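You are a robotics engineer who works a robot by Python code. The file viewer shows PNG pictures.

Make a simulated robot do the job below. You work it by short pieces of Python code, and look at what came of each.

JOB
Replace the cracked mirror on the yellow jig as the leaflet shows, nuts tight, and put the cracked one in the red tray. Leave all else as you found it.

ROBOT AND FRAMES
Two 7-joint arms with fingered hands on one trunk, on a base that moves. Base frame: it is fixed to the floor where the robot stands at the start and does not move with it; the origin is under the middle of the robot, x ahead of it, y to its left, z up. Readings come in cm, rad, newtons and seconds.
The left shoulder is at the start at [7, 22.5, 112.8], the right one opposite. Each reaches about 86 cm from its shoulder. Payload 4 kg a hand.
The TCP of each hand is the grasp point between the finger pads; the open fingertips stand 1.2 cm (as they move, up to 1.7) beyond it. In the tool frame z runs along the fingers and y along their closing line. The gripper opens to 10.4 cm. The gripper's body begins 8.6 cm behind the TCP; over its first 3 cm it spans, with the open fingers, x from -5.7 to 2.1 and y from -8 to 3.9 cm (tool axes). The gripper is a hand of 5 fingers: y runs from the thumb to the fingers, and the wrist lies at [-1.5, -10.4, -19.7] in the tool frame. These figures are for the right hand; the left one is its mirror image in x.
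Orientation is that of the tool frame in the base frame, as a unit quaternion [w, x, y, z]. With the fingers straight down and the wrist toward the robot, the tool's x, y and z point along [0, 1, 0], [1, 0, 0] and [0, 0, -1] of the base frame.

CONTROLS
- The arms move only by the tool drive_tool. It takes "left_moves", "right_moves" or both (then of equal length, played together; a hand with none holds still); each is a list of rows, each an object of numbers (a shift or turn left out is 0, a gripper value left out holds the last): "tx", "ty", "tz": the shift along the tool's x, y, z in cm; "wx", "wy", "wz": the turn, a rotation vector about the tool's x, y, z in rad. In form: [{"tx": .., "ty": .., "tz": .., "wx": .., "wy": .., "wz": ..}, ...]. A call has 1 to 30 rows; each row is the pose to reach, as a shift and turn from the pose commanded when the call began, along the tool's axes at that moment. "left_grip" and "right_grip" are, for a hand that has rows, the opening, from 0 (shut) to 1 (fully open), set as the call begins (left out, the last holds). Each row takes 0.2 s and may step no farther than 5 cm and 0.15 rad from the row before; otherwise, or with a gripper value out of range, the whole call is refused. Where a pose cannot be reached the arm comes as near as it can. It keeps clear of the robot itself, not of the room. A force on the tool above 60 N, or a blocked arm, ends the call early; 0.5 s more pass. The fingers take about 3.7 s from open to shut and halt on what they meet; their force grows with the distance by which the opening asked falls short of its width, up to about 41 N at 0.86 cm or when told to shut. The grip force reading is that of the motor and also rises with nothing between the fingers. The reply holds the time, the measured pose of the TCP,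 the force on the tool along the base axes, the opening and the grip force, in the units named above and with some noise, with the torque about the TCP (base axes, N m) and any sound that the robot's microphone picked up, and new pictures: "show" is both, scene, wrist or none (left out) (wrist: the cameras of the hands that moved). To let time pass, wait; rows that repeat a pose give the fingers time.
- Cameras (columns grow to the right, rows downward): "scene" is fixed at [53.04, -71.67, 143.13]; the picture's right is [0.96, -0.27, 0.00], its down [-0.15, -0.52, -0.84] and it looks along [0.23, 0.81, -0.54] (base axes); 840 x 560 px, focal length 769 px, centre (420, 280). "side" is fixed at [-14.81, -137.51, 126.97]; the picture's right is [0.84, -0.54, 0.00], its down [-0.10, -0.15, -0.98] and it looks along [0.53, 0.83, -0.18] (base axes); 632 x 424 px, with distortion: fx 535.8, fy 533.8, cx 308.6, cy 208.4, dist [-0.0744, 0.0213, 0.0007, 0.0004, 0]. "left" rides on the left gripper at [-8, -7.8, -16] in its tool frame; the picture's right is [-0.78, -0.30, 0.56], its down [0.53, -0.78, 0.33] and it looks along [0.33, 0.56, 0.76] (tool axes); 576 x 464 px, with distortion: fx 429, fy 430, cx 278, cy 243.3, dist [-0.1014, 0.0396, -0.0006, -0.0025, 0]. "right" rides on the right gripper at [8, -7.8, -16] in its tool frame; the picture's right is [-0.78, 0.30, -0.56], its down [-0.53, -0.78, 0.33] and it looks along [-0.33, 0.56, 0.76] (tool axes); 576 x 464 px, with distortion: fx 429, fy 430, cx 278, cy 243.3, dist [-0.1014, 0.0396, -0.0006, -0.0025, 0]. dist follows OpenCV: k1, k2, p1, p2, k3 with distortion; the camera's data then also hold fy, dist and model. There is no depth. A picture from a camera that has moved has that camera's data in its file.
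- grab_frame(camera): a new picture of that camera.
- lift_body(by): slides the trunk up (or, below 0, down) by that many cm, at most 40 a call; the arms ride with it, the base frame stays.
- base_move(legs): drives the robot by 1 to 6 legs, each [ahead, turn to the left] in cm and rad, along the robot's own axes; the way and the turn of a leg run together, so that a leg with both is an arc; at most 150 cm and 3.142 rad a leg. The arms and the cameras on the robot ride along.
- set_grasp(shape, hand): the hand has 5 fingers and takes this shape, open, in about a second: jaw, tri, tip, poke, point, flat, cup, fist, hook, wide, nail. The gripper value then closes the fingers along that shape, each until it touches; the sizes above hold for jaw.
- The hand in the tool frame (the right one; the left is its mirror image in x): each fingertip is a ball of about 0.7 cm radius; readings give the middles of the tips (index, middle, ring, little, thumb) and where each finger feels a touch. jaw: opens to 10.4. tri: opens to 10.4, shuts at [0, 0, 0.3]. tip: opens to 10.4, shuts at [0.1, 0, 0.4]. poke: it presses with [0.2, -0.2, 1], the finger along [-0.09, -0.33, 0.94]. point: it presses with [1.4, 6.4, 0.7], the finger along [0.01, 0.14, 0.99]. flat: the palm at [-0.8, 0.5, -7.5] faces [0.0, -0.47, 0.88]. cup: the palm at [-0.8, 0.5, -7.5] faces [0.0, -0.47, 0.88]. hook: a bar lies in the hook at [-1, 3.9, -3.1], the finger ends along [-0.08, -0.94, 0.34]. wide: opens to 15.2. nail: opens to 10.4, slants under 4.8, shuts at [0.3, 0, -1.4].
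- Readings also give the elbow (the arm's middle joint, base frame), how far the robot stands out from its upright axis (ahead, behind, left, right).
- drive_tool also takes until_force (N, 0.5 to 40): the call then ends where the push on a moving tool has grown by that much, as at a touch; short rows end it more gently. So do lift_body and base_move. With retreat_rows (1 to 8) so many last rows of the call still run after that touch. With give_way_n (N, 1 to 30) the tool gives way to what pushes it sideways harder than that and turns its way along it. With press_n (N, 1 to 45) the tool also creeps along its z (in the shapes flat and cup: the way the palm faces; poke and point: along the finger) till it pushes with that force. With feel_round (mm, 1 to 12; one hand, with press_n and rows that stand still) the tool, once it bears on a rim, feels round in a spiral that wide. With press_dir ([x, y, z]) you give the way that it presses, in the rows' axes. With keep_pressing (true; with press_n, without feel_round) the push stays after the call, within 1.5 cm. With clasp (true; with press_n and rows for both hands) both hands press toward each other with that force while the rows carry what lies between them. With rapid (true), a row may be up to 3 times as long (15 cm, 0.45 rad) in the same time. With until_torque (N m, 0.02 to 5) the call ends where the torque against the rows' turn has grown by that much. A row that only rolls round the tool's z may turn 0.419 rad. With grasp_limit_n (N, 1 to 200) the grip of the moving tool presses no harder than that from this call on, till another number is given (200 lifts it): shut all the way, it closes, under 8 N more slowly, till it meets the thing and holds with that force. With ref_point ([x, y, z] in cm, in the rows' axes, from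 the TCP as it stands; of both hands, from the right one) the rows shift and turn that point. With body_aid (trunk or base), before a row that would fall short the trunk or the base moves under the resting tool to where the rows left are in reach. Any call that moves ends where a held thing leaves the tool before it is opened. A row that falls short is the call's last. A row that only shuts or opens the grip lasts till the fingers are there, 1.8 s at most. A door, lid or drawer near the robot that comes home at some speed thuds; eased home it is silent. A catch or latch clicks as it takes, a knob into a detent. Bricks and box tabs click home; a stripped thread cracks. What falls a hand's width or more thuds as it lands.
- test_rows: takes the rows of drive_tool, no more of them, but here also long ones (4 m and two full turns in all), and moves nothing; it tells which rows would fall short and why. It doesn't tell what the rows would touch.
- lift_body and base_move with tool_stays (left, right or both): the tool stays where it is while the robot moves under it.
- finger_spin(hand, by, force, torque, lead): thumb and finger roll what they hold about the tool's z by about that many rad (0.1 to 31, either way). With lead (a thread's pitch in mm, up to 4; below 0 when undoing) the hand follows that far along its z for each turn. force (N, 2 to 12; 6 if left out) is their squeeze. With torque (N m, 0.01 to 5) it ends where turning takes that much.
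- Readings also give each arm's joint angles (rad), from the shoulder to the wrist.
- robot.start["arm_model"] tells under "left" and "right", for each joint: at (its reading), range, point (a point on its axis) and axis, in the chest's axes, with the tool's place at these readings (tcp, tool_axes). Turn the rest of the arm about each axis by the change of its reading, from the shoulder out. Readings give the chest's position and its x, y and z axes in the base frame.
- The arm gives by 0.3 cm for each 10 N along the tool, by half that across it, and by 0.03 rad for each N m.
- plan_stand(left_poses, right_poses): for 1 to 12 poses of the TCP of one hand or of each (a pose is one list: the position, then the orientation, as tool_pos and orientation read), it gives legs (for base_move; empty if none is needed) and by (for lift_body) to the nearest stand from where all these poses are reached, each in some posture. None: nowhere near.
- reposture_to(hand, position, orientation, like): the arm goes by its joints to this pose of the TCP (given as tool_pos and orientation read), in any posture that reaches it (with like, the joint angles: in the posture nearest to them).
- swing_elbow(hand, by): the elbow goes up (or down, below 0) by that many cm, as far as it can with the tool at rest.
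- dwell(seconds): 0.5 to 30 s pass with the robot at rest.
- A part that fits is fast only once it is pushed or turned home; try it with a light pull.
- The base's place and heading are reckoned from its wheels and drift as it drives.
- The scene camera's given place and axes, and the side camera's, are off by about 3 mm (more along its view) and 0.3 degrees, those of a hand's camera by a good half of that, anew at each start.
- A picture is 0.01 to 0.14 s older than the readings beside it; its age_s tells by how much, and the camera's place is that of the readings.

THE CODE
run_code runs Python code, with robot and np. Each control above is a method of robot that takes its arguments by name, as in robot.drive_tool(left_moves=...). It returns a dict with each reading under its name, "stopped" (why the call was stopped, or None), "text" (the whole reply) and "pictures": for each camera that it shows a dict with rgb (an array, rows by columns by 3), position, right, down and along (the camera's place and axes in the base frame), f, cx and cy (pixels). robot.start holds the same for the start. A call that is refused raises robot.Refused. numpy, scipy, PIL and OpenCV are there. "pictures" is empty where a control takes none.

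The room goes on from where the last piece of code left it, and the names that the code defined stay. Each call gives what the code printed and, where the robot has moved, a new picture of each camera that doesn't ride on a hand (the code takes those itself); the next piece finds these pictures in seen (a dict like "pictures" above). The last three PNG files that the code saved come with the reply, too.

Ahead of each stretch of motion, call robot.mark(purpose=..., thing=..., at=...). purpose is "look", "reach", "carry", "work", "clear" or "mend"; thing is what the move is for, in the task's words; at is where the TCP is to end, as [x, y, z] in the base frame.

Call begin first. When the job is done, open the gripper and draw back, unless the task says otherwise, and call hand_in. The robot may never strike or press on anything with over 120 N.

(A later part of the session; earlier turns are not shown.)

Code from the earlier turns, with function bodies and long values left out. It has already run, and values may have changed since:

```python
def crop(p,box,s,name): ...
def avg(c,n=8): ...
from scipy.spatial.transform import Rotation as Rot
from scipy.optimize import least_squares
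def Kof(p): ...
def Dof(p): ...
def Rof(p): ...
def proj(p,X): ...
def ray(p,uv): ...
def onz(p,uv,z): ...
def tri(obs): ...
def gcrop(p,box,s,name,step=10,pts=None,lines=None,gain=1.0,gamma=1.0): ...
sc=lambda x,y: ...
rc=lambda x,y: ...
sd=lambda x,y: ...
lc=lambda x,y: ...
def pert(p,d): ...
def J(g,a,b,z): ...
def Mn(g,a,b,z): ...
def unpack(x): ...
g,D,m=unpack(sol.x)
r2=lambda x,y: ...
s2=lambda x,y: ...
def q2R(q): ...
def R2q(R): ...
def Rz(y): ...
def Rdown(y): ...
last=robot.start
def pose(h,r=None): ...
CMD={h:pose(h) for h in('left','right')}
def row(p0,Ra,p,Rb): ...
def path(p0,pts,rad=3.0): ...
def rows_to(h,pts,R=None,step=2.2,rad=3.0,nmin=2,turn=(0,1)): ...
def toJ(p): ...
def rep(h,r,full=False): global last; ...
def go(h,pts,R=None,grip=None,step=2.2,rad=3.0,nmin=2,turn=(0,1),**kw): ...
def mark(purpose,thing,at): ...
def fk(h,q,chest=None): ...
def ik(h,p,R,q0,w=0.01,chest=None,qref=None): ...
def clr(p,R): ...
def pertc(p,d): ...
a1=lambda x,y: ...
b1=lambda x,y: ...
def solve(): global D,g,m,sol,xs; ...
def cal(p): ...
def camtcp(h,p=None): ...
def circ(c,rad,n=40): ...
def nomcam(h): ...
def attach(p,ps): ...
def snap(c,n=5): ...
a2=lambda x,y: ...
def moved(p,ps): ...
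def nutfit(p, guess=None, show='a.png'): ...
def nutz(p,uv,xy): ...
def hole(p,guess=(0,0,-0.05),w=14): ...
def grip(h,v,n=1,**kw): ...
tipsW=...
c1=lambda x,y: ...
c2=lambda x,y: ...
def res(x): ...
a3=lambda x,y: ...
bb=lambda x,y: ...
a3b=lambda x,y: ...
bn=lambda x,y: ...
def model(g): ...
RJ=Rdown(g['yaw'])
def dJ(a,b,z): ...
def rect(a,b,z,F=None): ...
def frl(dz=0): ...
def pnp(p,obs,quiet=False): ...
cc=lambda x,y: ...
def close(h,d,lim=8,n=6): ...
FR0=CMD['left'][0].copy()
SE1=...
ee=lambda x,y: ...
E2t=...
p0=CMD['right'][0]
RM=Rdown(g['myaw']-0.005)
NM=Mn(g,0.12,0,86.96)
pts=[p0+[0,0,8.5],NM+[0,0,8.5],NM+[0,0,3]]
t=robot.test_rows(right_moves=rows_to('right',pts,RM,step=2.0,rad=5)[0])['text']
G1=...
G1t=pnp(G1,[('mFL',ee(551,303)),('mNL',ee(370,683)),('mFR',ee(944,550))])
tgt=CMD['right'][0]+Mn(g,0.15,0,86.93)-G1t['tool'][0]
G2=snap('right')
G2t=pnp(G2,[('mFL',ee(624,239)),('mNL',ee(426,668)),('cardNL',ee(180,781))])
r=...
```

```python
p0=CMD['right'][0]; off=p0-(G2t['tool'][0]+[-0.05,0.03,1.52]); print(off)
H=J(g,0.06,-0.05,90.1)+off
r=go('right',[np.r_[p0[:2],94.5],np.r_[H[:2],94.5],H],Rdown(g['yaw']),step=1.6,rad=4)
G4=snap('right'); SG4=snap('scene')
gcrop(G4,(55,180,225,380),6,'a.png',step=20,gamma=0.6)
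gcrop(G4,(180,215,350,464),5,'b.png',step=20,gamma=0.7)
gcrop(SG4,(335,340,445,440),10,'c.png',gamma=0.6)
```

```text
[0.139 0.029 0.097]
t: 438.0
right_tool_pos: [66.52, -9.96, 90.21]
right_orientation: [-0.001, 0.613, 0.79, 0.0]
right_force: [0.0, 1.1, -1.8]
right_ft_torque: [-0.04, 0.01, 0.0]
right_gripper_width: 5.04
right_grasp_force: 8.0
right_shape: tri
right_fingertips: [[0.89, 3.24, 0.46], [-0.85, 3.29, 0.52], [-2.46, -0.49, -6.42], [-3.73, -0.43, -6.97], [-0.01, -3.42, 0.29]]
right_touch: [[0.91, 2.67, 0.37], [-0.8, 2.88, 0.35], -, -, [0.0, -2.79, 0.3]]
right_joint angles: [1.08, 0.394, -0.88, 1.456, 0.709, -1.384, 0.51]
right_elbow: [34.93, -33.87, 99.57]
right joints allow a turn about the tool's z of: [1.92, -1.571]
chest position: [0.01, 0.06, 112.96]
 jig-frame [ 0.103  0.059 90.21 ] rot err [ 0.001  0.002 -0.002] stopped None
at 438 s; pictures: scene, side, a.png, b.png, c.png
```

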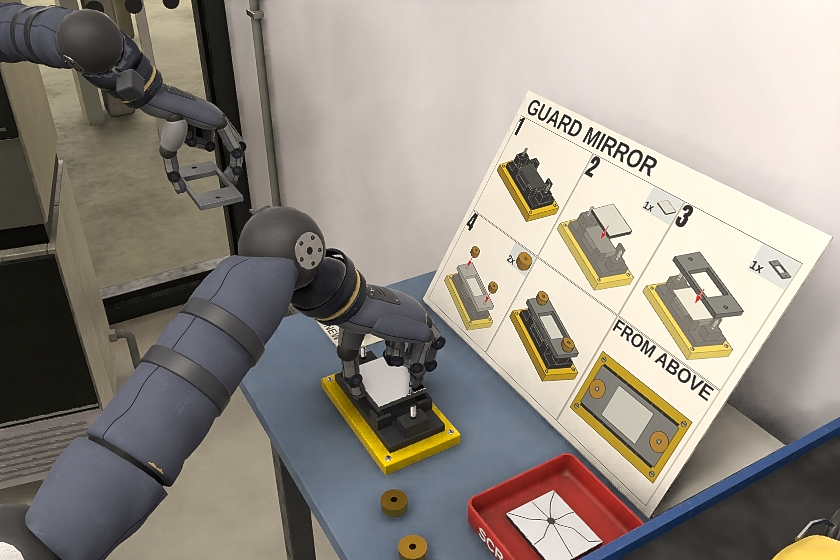

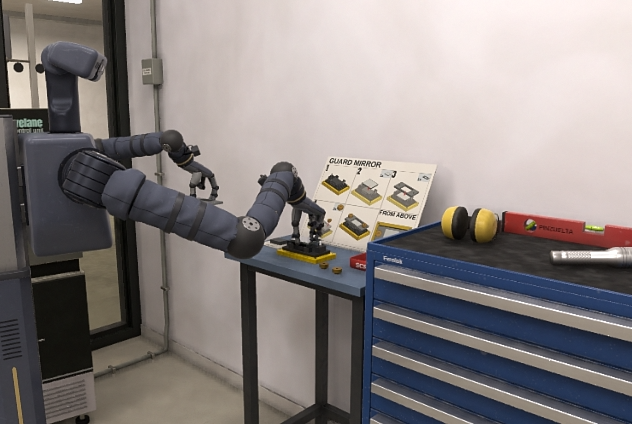

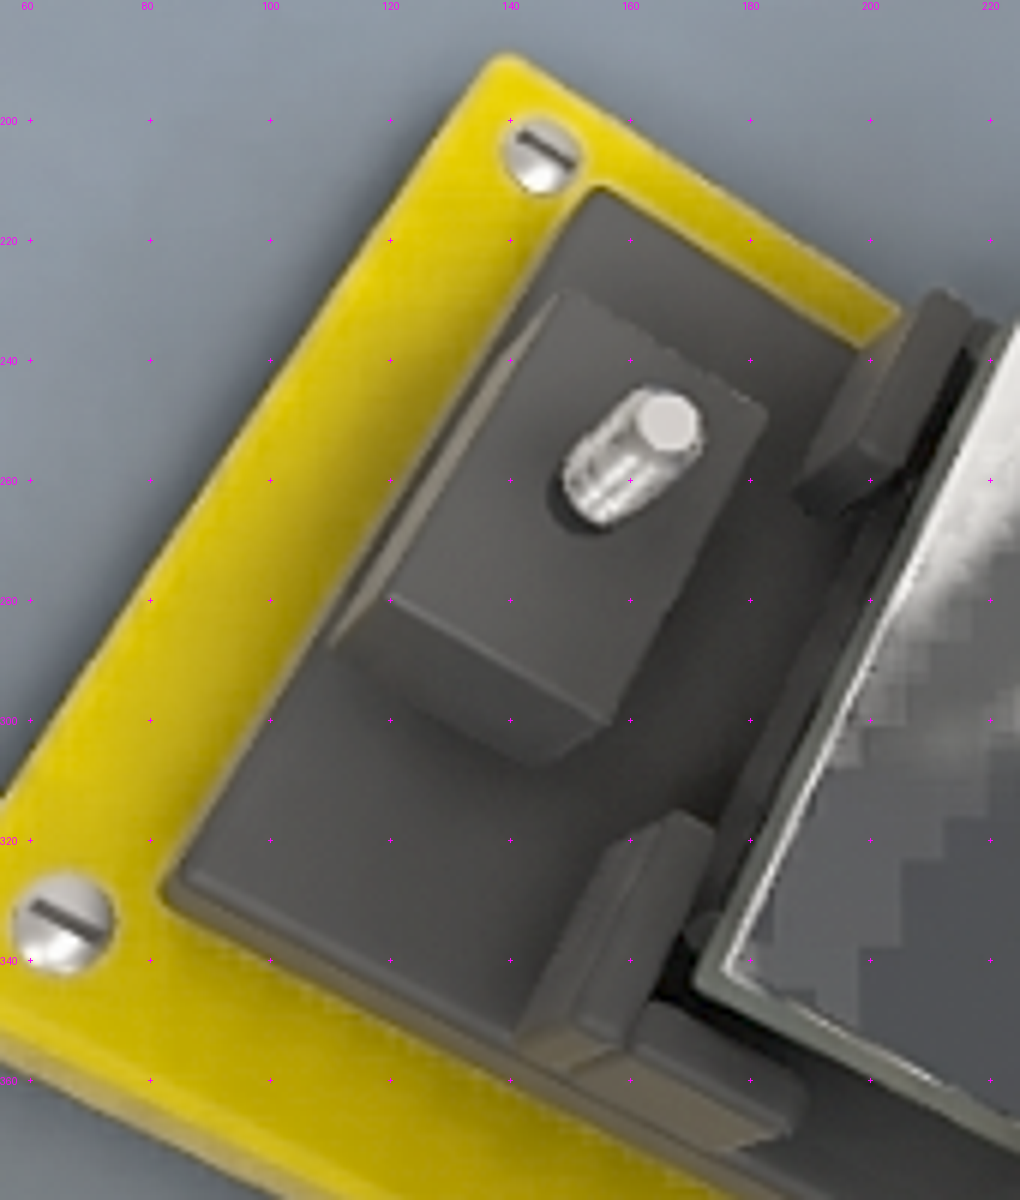

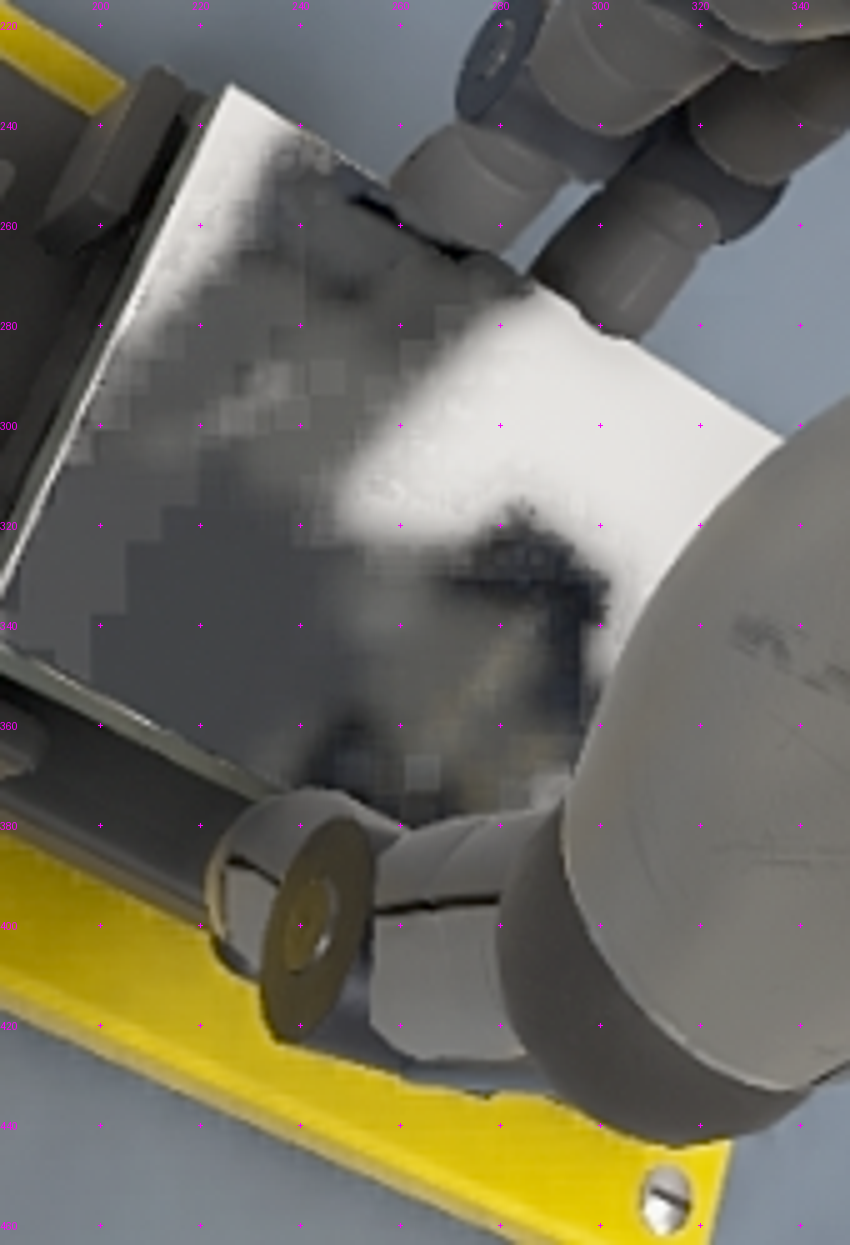

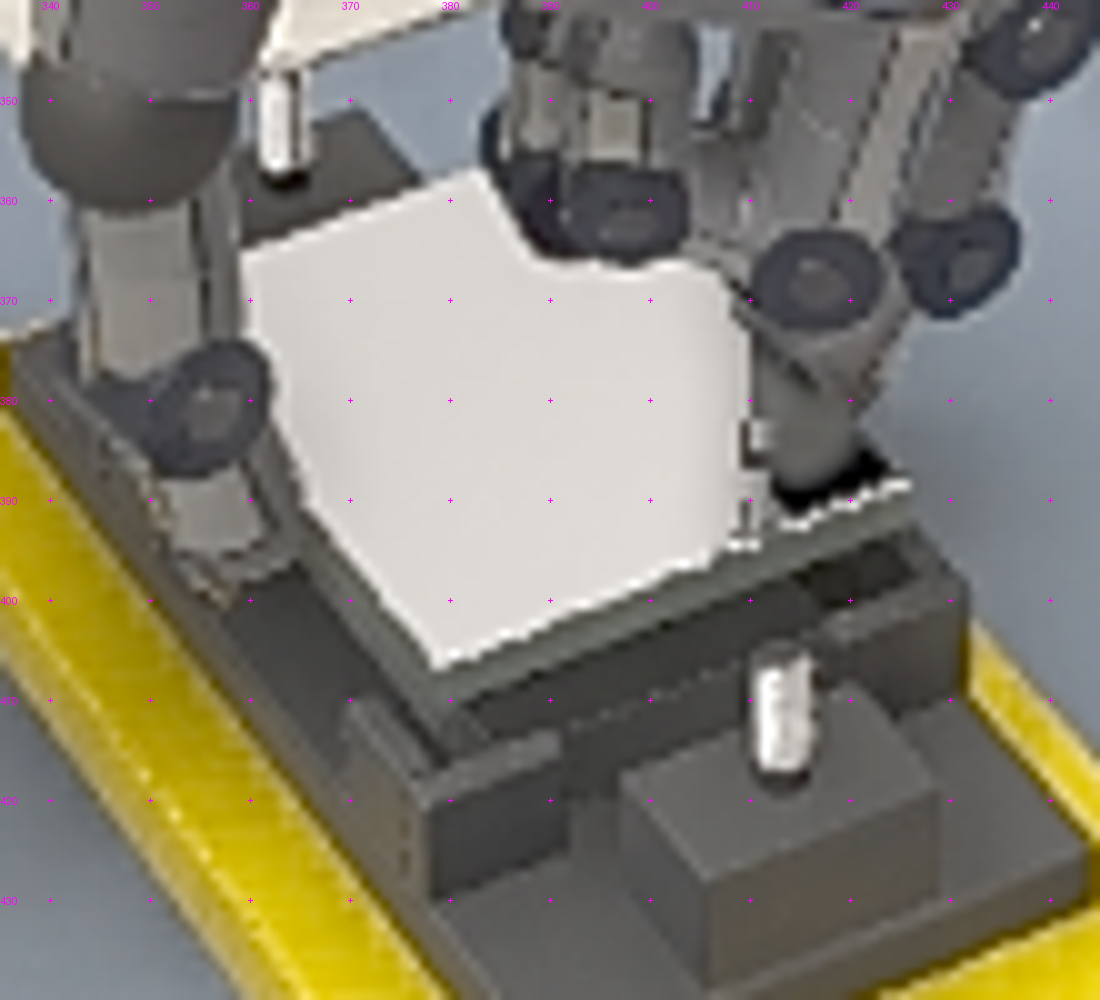

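```python
ga=lambda x,y:(55+x/6,180+y/6); gb=lambda x,y:(180+x/5,215+y/5); gc=lambda x,y:(335+x/10,340+y/10)
G4t=pnp(G4,[('studL',ga(667,423)),('screwFL',ga(542,155)),('screwNL',ga(63,922)),('screwNR',gb(666,1198))])
RJw=Rz(g['yaw'])
def body(x): return J(g,*x[:3]),RJw@Rot.from_rotvec(x[3:6]).as_matrix()
def fitbody(x0,pts,edges,tilt=0.03):
    def f(x):
        t,R=body(x); r=[]
        for C,b,uv,s in pts: r+=list((proj(C,t+R@np.array(b))[0]-uv)/s)
        for C,b0,b1,uv,s in edges:
            Q=proj(C,t+np.linspace(b0,b1,30)@R.T); i=min(np.argmin(np.linalg.norm(Q-uv,axis=1)),28); d=Q[i+1]-Q[i]; e=np.array(uv)-Q[i]
            r.append((d[0]*e[1]-d[1]*e[0])/np.linalg.norm(d)/s)
        return np.r_[r,x[3:5]/tilt]
    s=least_squares(f,np.array(x0,float)); print('pose',s.x.round(4).tolist(),'sd',np.sqrt(np.diag(np.linalg.inv(s.jac.T@s.jac))),'\nres',s.fun.round(1)); return s.x
ma,mb,tm=2.8,3.5,0.55
FL,FR_,NL_,NR_=[ma,mb,0],[ma,-mb,0],[-ma,mb,0],[-ma,-mb,0]
Ch,Cs=cal(G4t),cal(SG4)
xm=fitbody([0,0,90.1,0,0,0],[(Ch,FL,gb(231,83),.4),(Ch,NL_,ga(720,973),.4),(Ch,[-ma,mb,-tm],ga(690,988),.6),(Cs,NR_,gc(437,672),.5),(Cs,FR_,gc(915,487),.5)],
  [(Ch,FL,FR_,gb(783,441),.4),(Ch,FL,FR_,gb(660,361),.4),(Ch,NL_,NR_,gb(160,727),.5),(Ch,NL_,NR_,gb(280,785),.6),(Cs,FL,NL_,gc(245,253),.5),(Cs,FL,NL_,gc(478,168),.5),(Cs,NL_,NR_,gc(312,520),.5)])
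# the same fit for the cracked mirror as it sat in the seat
se=lambda x,y:(320+x/7,320+y/7)
x_old=fitbody([0,0,89,0,0,0],[(cal(E2t),FL,ee(648,233),.4),(cal(E2t),NL_,ee(451,649),.4),(cal(SE1),FL,se(523,280),.5),(cal(SE1),FR_,se(746,540),.5),(cal(SE1),NR_,se(411,668),.5)],[(cal(E2t),FL,FR_,ee(1055,511),.4),(cal(E2t),NL_,NR_,ee(803,836),.5)])
```

```text
pnp [-0.003 -0.021 90.188] [ 0.003  0.003 -0.001] sd [0.019 0.012 0.036] res [ 0.4 -0.1 -0.2  0.  -0.1  0.2 -0.2 -0. ]
pose [-0.0344, 0.0216, 90.0605, -0.005, 0.0029, 0.0089] sd [0.015 0.013 0.029 0.007 0.006 0.003] 
res [-0.6 -0.3  0.9 -0.6  0.7 -1.1  0.3  0.  -0.8 -0.2  0.2  0.  -1.  -1.9  0.3  0.4  0.5 -0.2  0.1]
pose [-0.0191, 0.0011, 88.9815, 0.0093, -0.0001, 0.0014] sd [0.018 0.015 0.034 0.007 0.007 0.003] 
res [-0.2  0.1  0.5 -0.7 -0.8  0.7 -0.8 -0.4  0.8  0.3  0.4 -1.   0.3 -0. ]
at 438 s; pictures: none, as the robot has not moved
```

```python
p0,Rc=CMD['right']
r=go('right',[p0+dJ(0.025,-0.02,-0.3),p0+dJ(0.025,-0.02,-1.45)],Rz(-0.007)@Rc,step=0.15,rad=0.1,turn=(0,0.25),until_force=2.0)
G5=snap('right'); SG5=snap('scene')
gcrop(cal(G5),(60,170,360,464),3.8,'a.png',step=20,pts=[v for k,v in m.items() if k[0] in 's'],gamma=0.7)
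gcrop(cal(SG5),(320,320,480,480),7,'b.png',gamma=0.7)
```

```text
t: 440.4
right_tool_pos: [66.56, -9.89, 89.13]
right_orientation: [-0.001, 0.613, 0.79, 0.0]
right_force: [-0.7, -0.3, 0.1]
right_ft_torque: [0.02, -0.03, -0.01]
right_gripper_width: 5.07
right_grasp_force: 7.7
right_shape: tri
right_fingertips: [[0.89, 3.24, 0.46], [-0.85, 3.29, 0.52], [-2.46, -0.49, -6.42], [-3.73, -0.43, -6.97], [-0.01, -3.42, 0.29]]
right_touch: [[0.9, 2.71, 0.4], [-0.82, 2.76, 0.4], -, -, [0.01, -2.9, 0.23]]
right_joint angles: [1.063, 0.393, -0.885, 1.445, 0.695, -1.361, 0.508]
right_elbow: [34.95, -33.44, 98.86]
right joints allow a turn about the tool's z of: [1.92, -1.571]
chest position: [-0.02, 0.07, 112.96]
stopped in row 9 (right hand): the force on the tool changed by as much as was asked; the commanded pose now lies on the row's line, as far along as the tool got
 jig-frame [ 0.16   0.117 89.13 ] rot err [ 0.001  0.002 -0.002] stopped stopped in row 9 (right hand): the force on the tool changed by as much as was asked; the commanded pose now lies on the row's line, as far along as the tool got
at 440 s; pictures: scene, side, a.png, b.png
```

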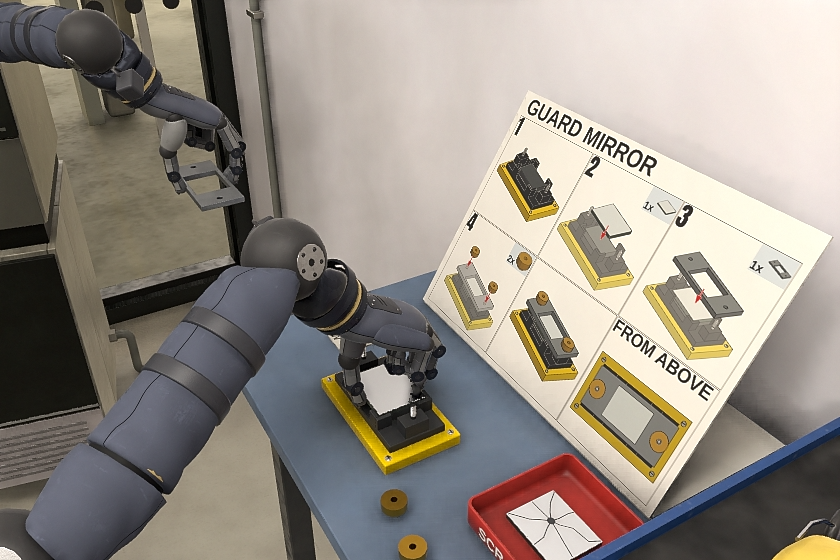

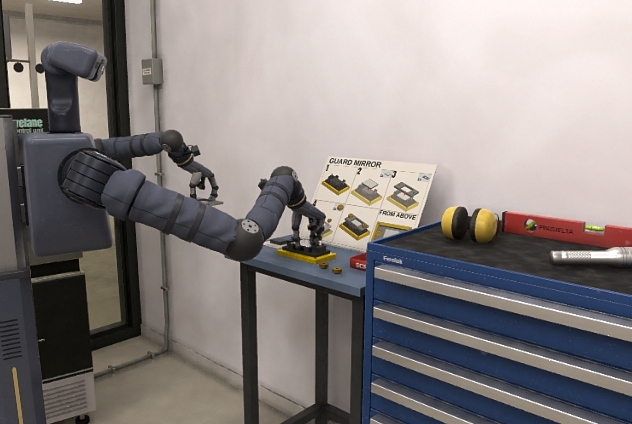

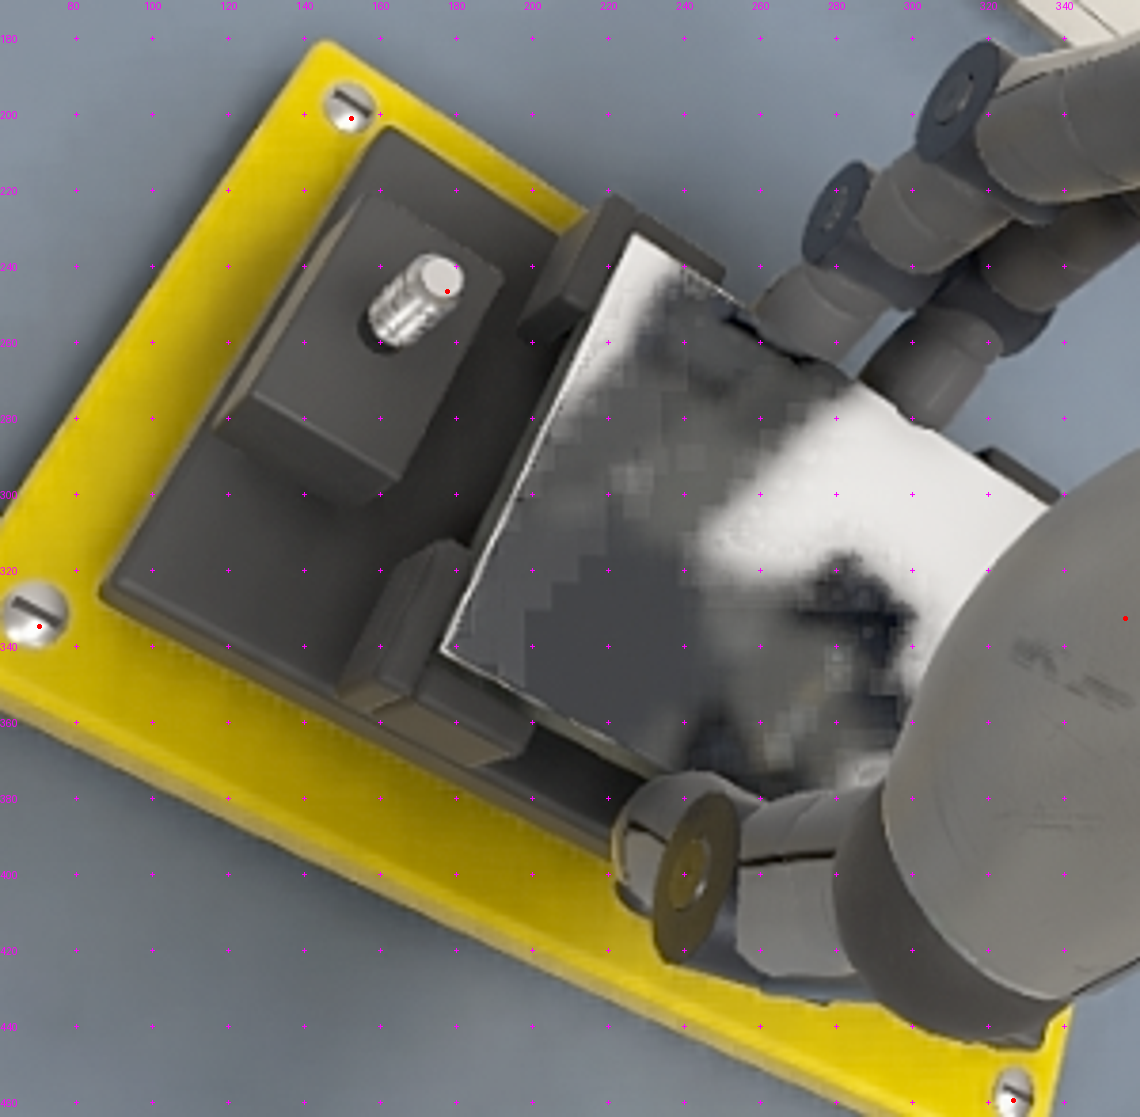

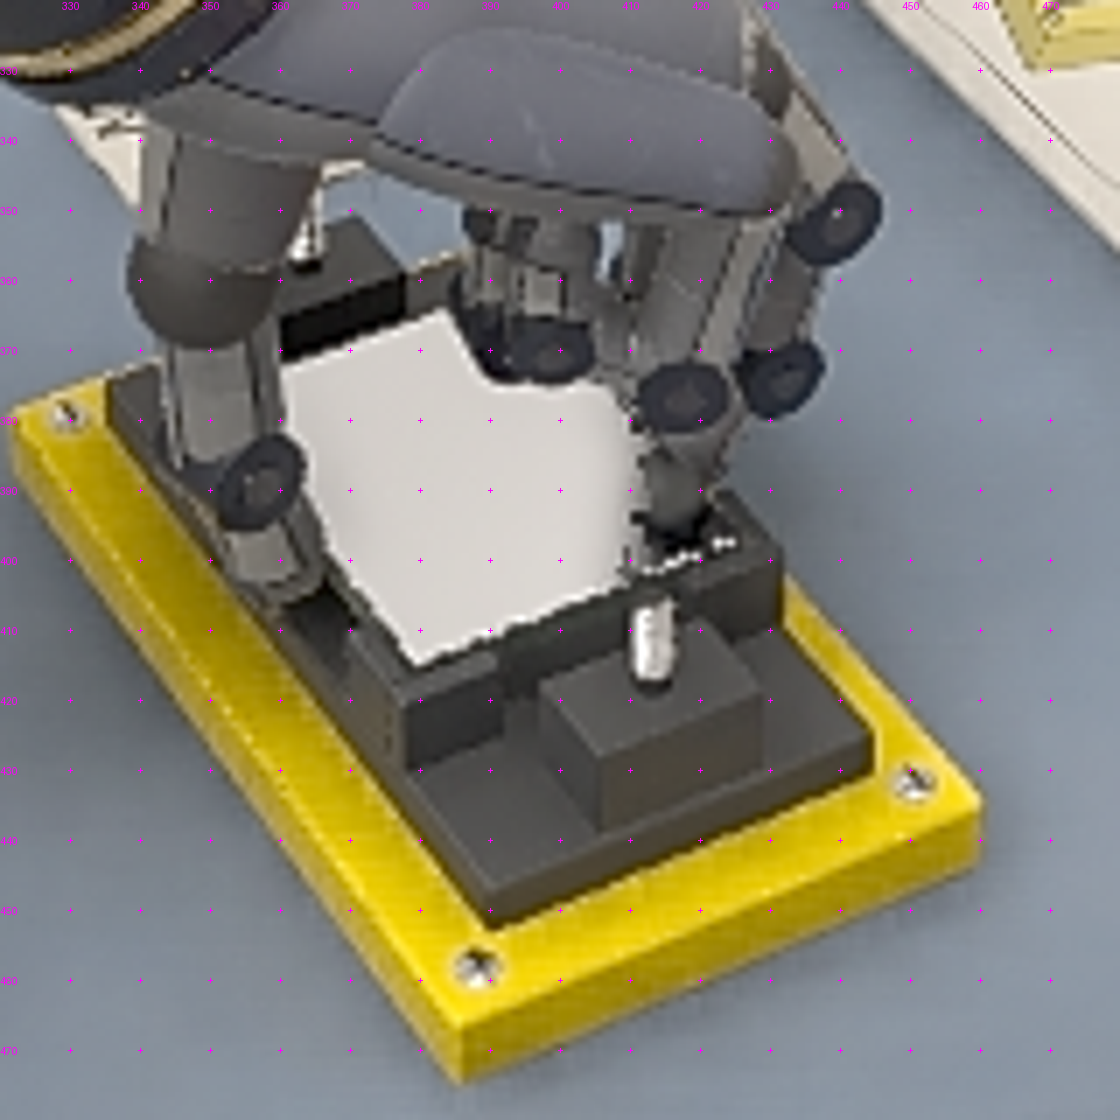

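```python
WR=J(g,-10,-21,90.5); p0=CMD['right'][0]
mark('clear','new mirror',WR)
r=grip('right',0.68)
r=go('right',[p0+[0,0,6],J(g,-8,-17,94),WR],RJ,step=1.8,rad=4)
SH=snap('scene'); gcrop(cal(SH),(320,320,480,480),7,'c.png',gamma=0.7,lines=[rect(2.8,3.5,g['kz'])])
C8=snap('left'); gcrop(cal(C8),(190,180,510,450),3.6,'a.png',step=20,gamma=0.8)
gcrop(cal(SH),(160,135,260,225),11,'b.png',gamma=0.8)
print('\n'.join(l for l in last['text'].split('\n') if l.startswith('left')))
```

```text
t: 441.9
right_tool_pos: [66.58, -9.88, 89.08]
right_orientation: [-0.001, 0.612, 0.791, 0.0]
right_force: [-0.5, -0.3, 0.2]
right_mean force: [0.14, -0.13, 0.28]
right_ft_torque: [-0.01, -0.01, 0.02]
right_gripper_width: 7.11
right_grasp_force: 0.0
right_shape: tri
right_fingertips: [[0.85, 4.2, 0.37], [-0.91, 4.2, 0.42], [-2.47, -0.71, -5.81], [-3.61, -0.86, -6.3], [0.0, -4.34, 0.26]]
right_joint angles: [1.063, 0.393, -0.885, 1.443, 0.695, -1.36, 0.508]
right_elbow: [34.67, -33.57, 99.26]
right joints allow a turn about the tool's z of: [1.92, -1.571]
chest position: [0.0, 0.08, 112.96]
 jig-frame [ 0.181  0.121 89.08 ] rot err [0.001 0.002 0.001] stopped None
t: 445.6
right_tool_pos: [62.19, -32.92, 90.72]
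right_orientation: [0.0, 0.612, 0.791, 0.001]
right_force: [1.0, -0.2, 0.1]
right_ft_torque: [-0.03, -0.03, -0.02]
right_gripper_width: 7.11
right_grasp_force: 0.0
right_shape: tri
right_fingertips: [[0.85, 4.2, 0.37], [-0.86, 4.2, 0.34], [-2.56, -0.65, -5.59], [-3.64, -0.76, -6.22], [0.0, -4.34, 0.26]]
right_joint angles: [0.883, 0.892, -0.628, 1.588, 1.037, -1.279, 0.166]
right_elbow: [24.69, -47.44, 100.61]
right joints allow a turn about the tool's z of: [2.793, -1.745]
chest position: [-0.01, -0.07, 113.17]
 jig-frame [ -9.838 -21.085  90.72 ] rot err [ 0.002 -0.001  0.001] stopped None
left_tool_pos: [50.49, 28.03, 97.94]
left_orientation: [0.0, 0.612, 0.791, 0.002]
left_force: [-0.3, 0.1, -1.3]
left_ft_torque: [-0.03, -0.05, -0.01]
left_gripper_width: 5.23
left_grasp_force: 8.1
left_shape: tri
left_fingertips: [[-0.89, 3.32, 0.37], [0.92, 3.3, 0.42], [2.55, -0.4, -6.61], [3.76, -0.6, -7.12], [-0.06, -3.48, 0.33]]
left_touch: [[-0.99, 2.74, 0.44], [0.92, 2.79, 0.45], -, -, [-0.08, -2.98, 0.28]]
left_joint angles: [1.583, 1.157, -1.424, 2.166, 1.047, -1.494, 1.251]
left_elbow: [22.13, 51.9, 113.35]
at 446 s; pictures: scene, side, c.png, a.png, b.png
```

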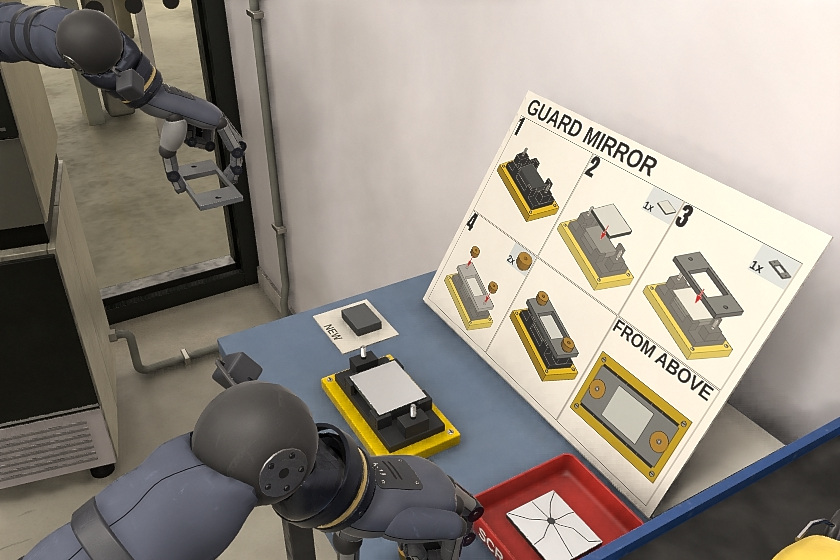

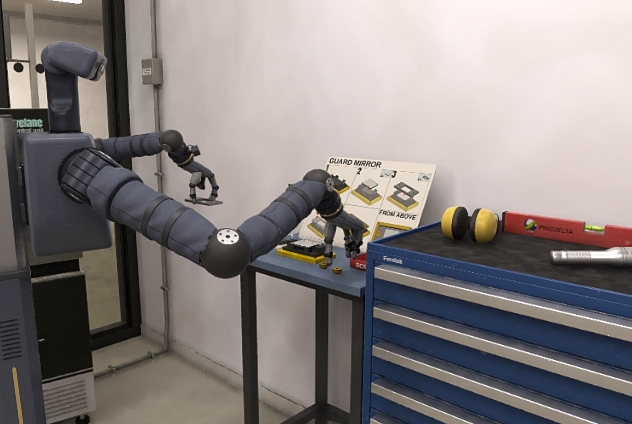

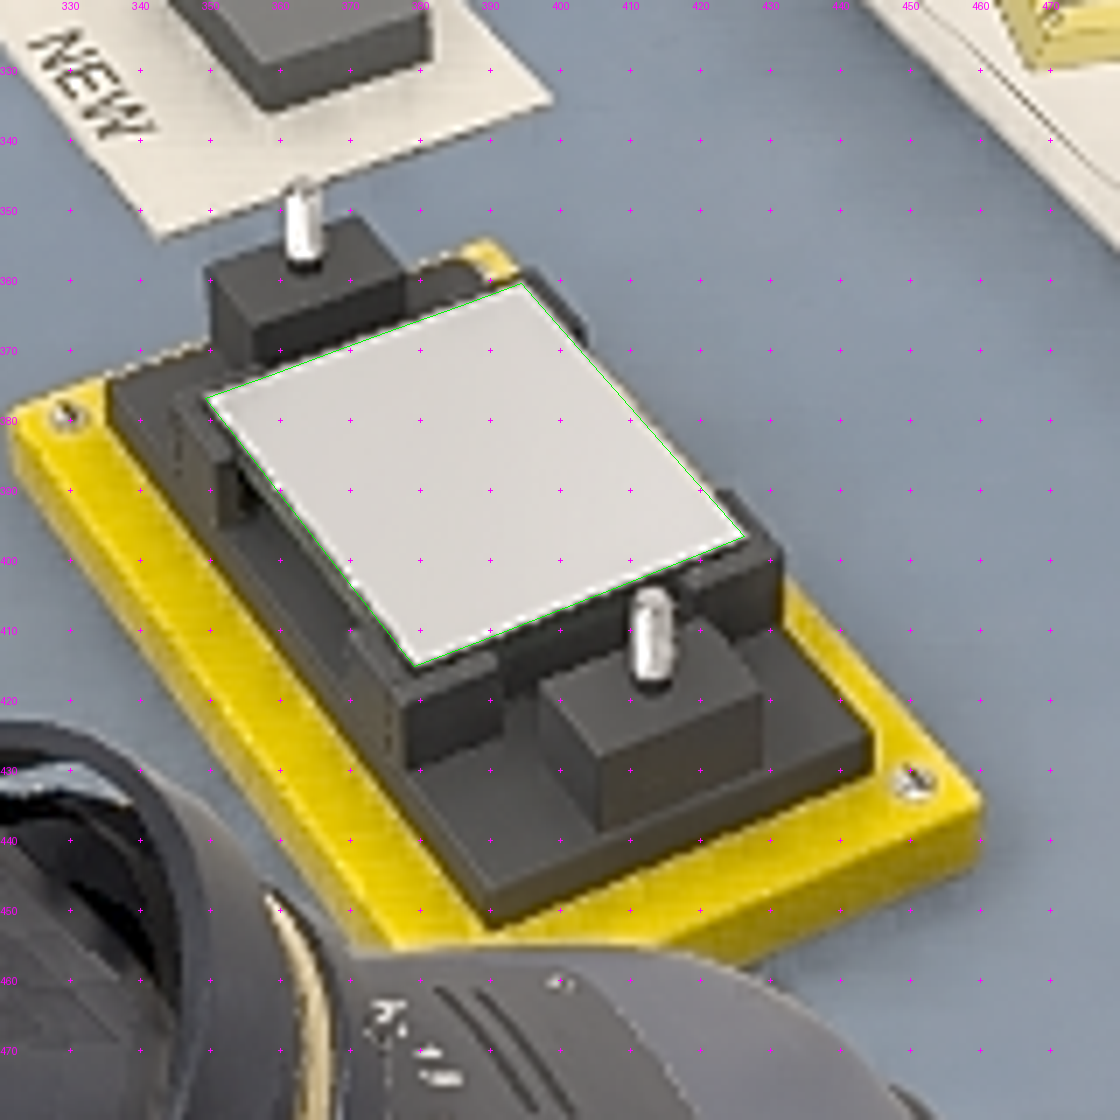

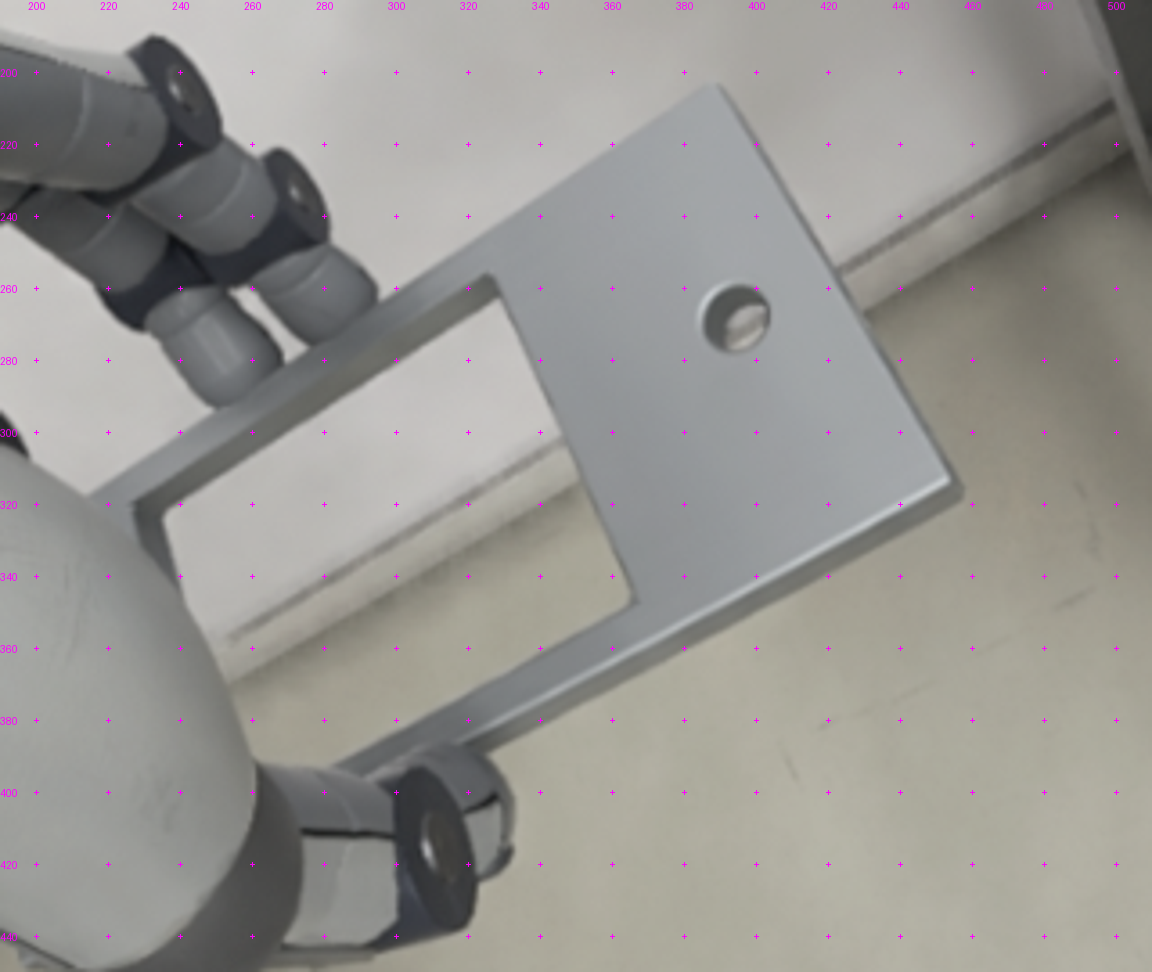

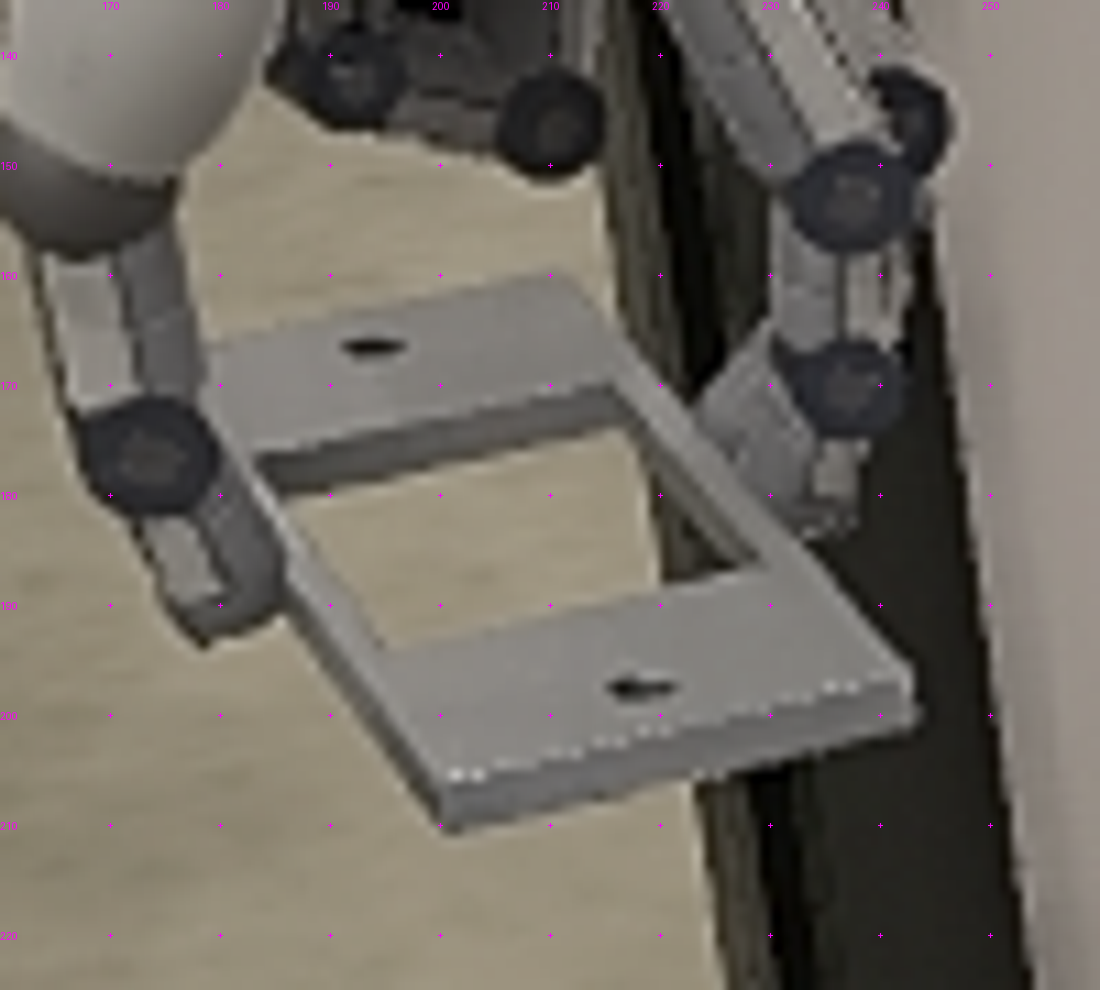

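```python
fa,fb,wa,wb,nb=g['fa'],g['fb'],g['wa'],g['wb'],g['nb']
FP=dict(hR=[0,-nb,0],hL=[0,nb,0],FR=[fa,-fb,0],NR=[-fa,-fb,0],FL=[fa,fb,0],NL=[-fa,fb,0],wFR=[wa,-wb,0],wNR=[-wa,-wb,0],wFL=[wa,wb,0],wNL=[-wa,wb,0])
sh=lambda x,y:(160+x/11,135+y/11)
Cl=cal(C8)
xf=fitbody([-6,41,97.8,0,0,0],[(Cl,FP[k],cc(*uv),.4) for k,uv in dict(hR=(735,317),FR=(715,82),NR=(952,479),wFR=(489,270),wNR=(640,601),wFL=(128,503)).items()],[],tilt=0.1)
t,R=body(xf); print(proj(cal(SH),[t+R@np.array(FP[k]) for k in('hR','hL')])-[sh(640,688),sh(372,347)])
Rc=CMD['left'][1]; Rn=Rot.from_rotvec(RJw@np.array([-np.clip(xf[3],0,0.035),0,0])).as_matrix()@Rc
mark('carry','frame',J(g,0.05,0,89.88))
pts=[FR0+[0,0,7.5],FR0+[0,0,2.5]]
t=robot.test_rows(left_moves=rows_to('left',pts,Rn,step=1.9,rad=6)[0])['text']; print(t)
if 'every row' in t:
    r=go('left',pts,Rn,step=1.9,rad=6)
    C9=snap('left'); SC9=snap('scene'); RC9=snap('right')
    gcrop(cal(C9),(190,180,510,450),3.6,'a.png',step=20,gamma=0.8)
    gcrop(cal(SC9),(320,300,460,440),8,'b.png',gamma=0.7)
    gcrop(cal(RC9),(0,0,200,180),5,'c.png',gamma=0.7,step=20)
```

```text
pose [-6.0011, 40.8139, 97.6473, 0.0073, -0.0125, 0.002] sd [0.024 0.014 0.051 0.005 0.01  0.002] 
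res [ 0.5  0.7 -0.5 -0.6  0.2  0.6  0.5  0.1 -0.6 -1.3 -0.1  0.6  0.1 -0.1]
[[ 0.126  1.055]
 [-0.479  0.589]]
every row is in reach
left fingertips at the last pose, as now bent (base frame): [[69.9, -10.1, 92.1], [69.4, -8.3, 92.1], [65.4, -7.7, 99.0], [64.9, -6.5, 99.5], [63.1, -10.9, 92.1]]
t: 450.9
left_tool_pos: [66.52, -10.01, 92.52]
left_orientation: [0.005, 0.613, 0.79, -0.001]
left_force: [-1.1, 0.0, -0.6]
left_ft_torque: [0.01, -0.01, -0.03]
left_gripper_width: 5.27
left_grasp_force: 7.8
left_shape: tri
left_fingertips: [[-0.89, 3.32, 0.37], [0.92, 3.3, 0.42], [2.55, -0.4, -6.61], [3.76, -0.6, -7.12], [-0.15, -3.55, 0.28]]
left_touch: [[-0.94, 2.91, 0.41], [0.88, 2.83, 0.4], -, -, [-0.13, -3.0, 0.4]]
left_joint angles: [1.532, -0.161, -1.522, 0.913, 0.876, -1.431, 1.367]
left_elbow: [39.33, 15.24, 111.54]
left joints allow a turn about the tool's z of: [1.745, -0.349]
chest position: [0.06, -0.04, 112.66]
 jig-frame [ 0.091  0.011 92.52 ] rot err [-0.008 -0.007 -0.002] stopped None
at 451 s; pictures: scene, side, a.png, b.png, c.png
```

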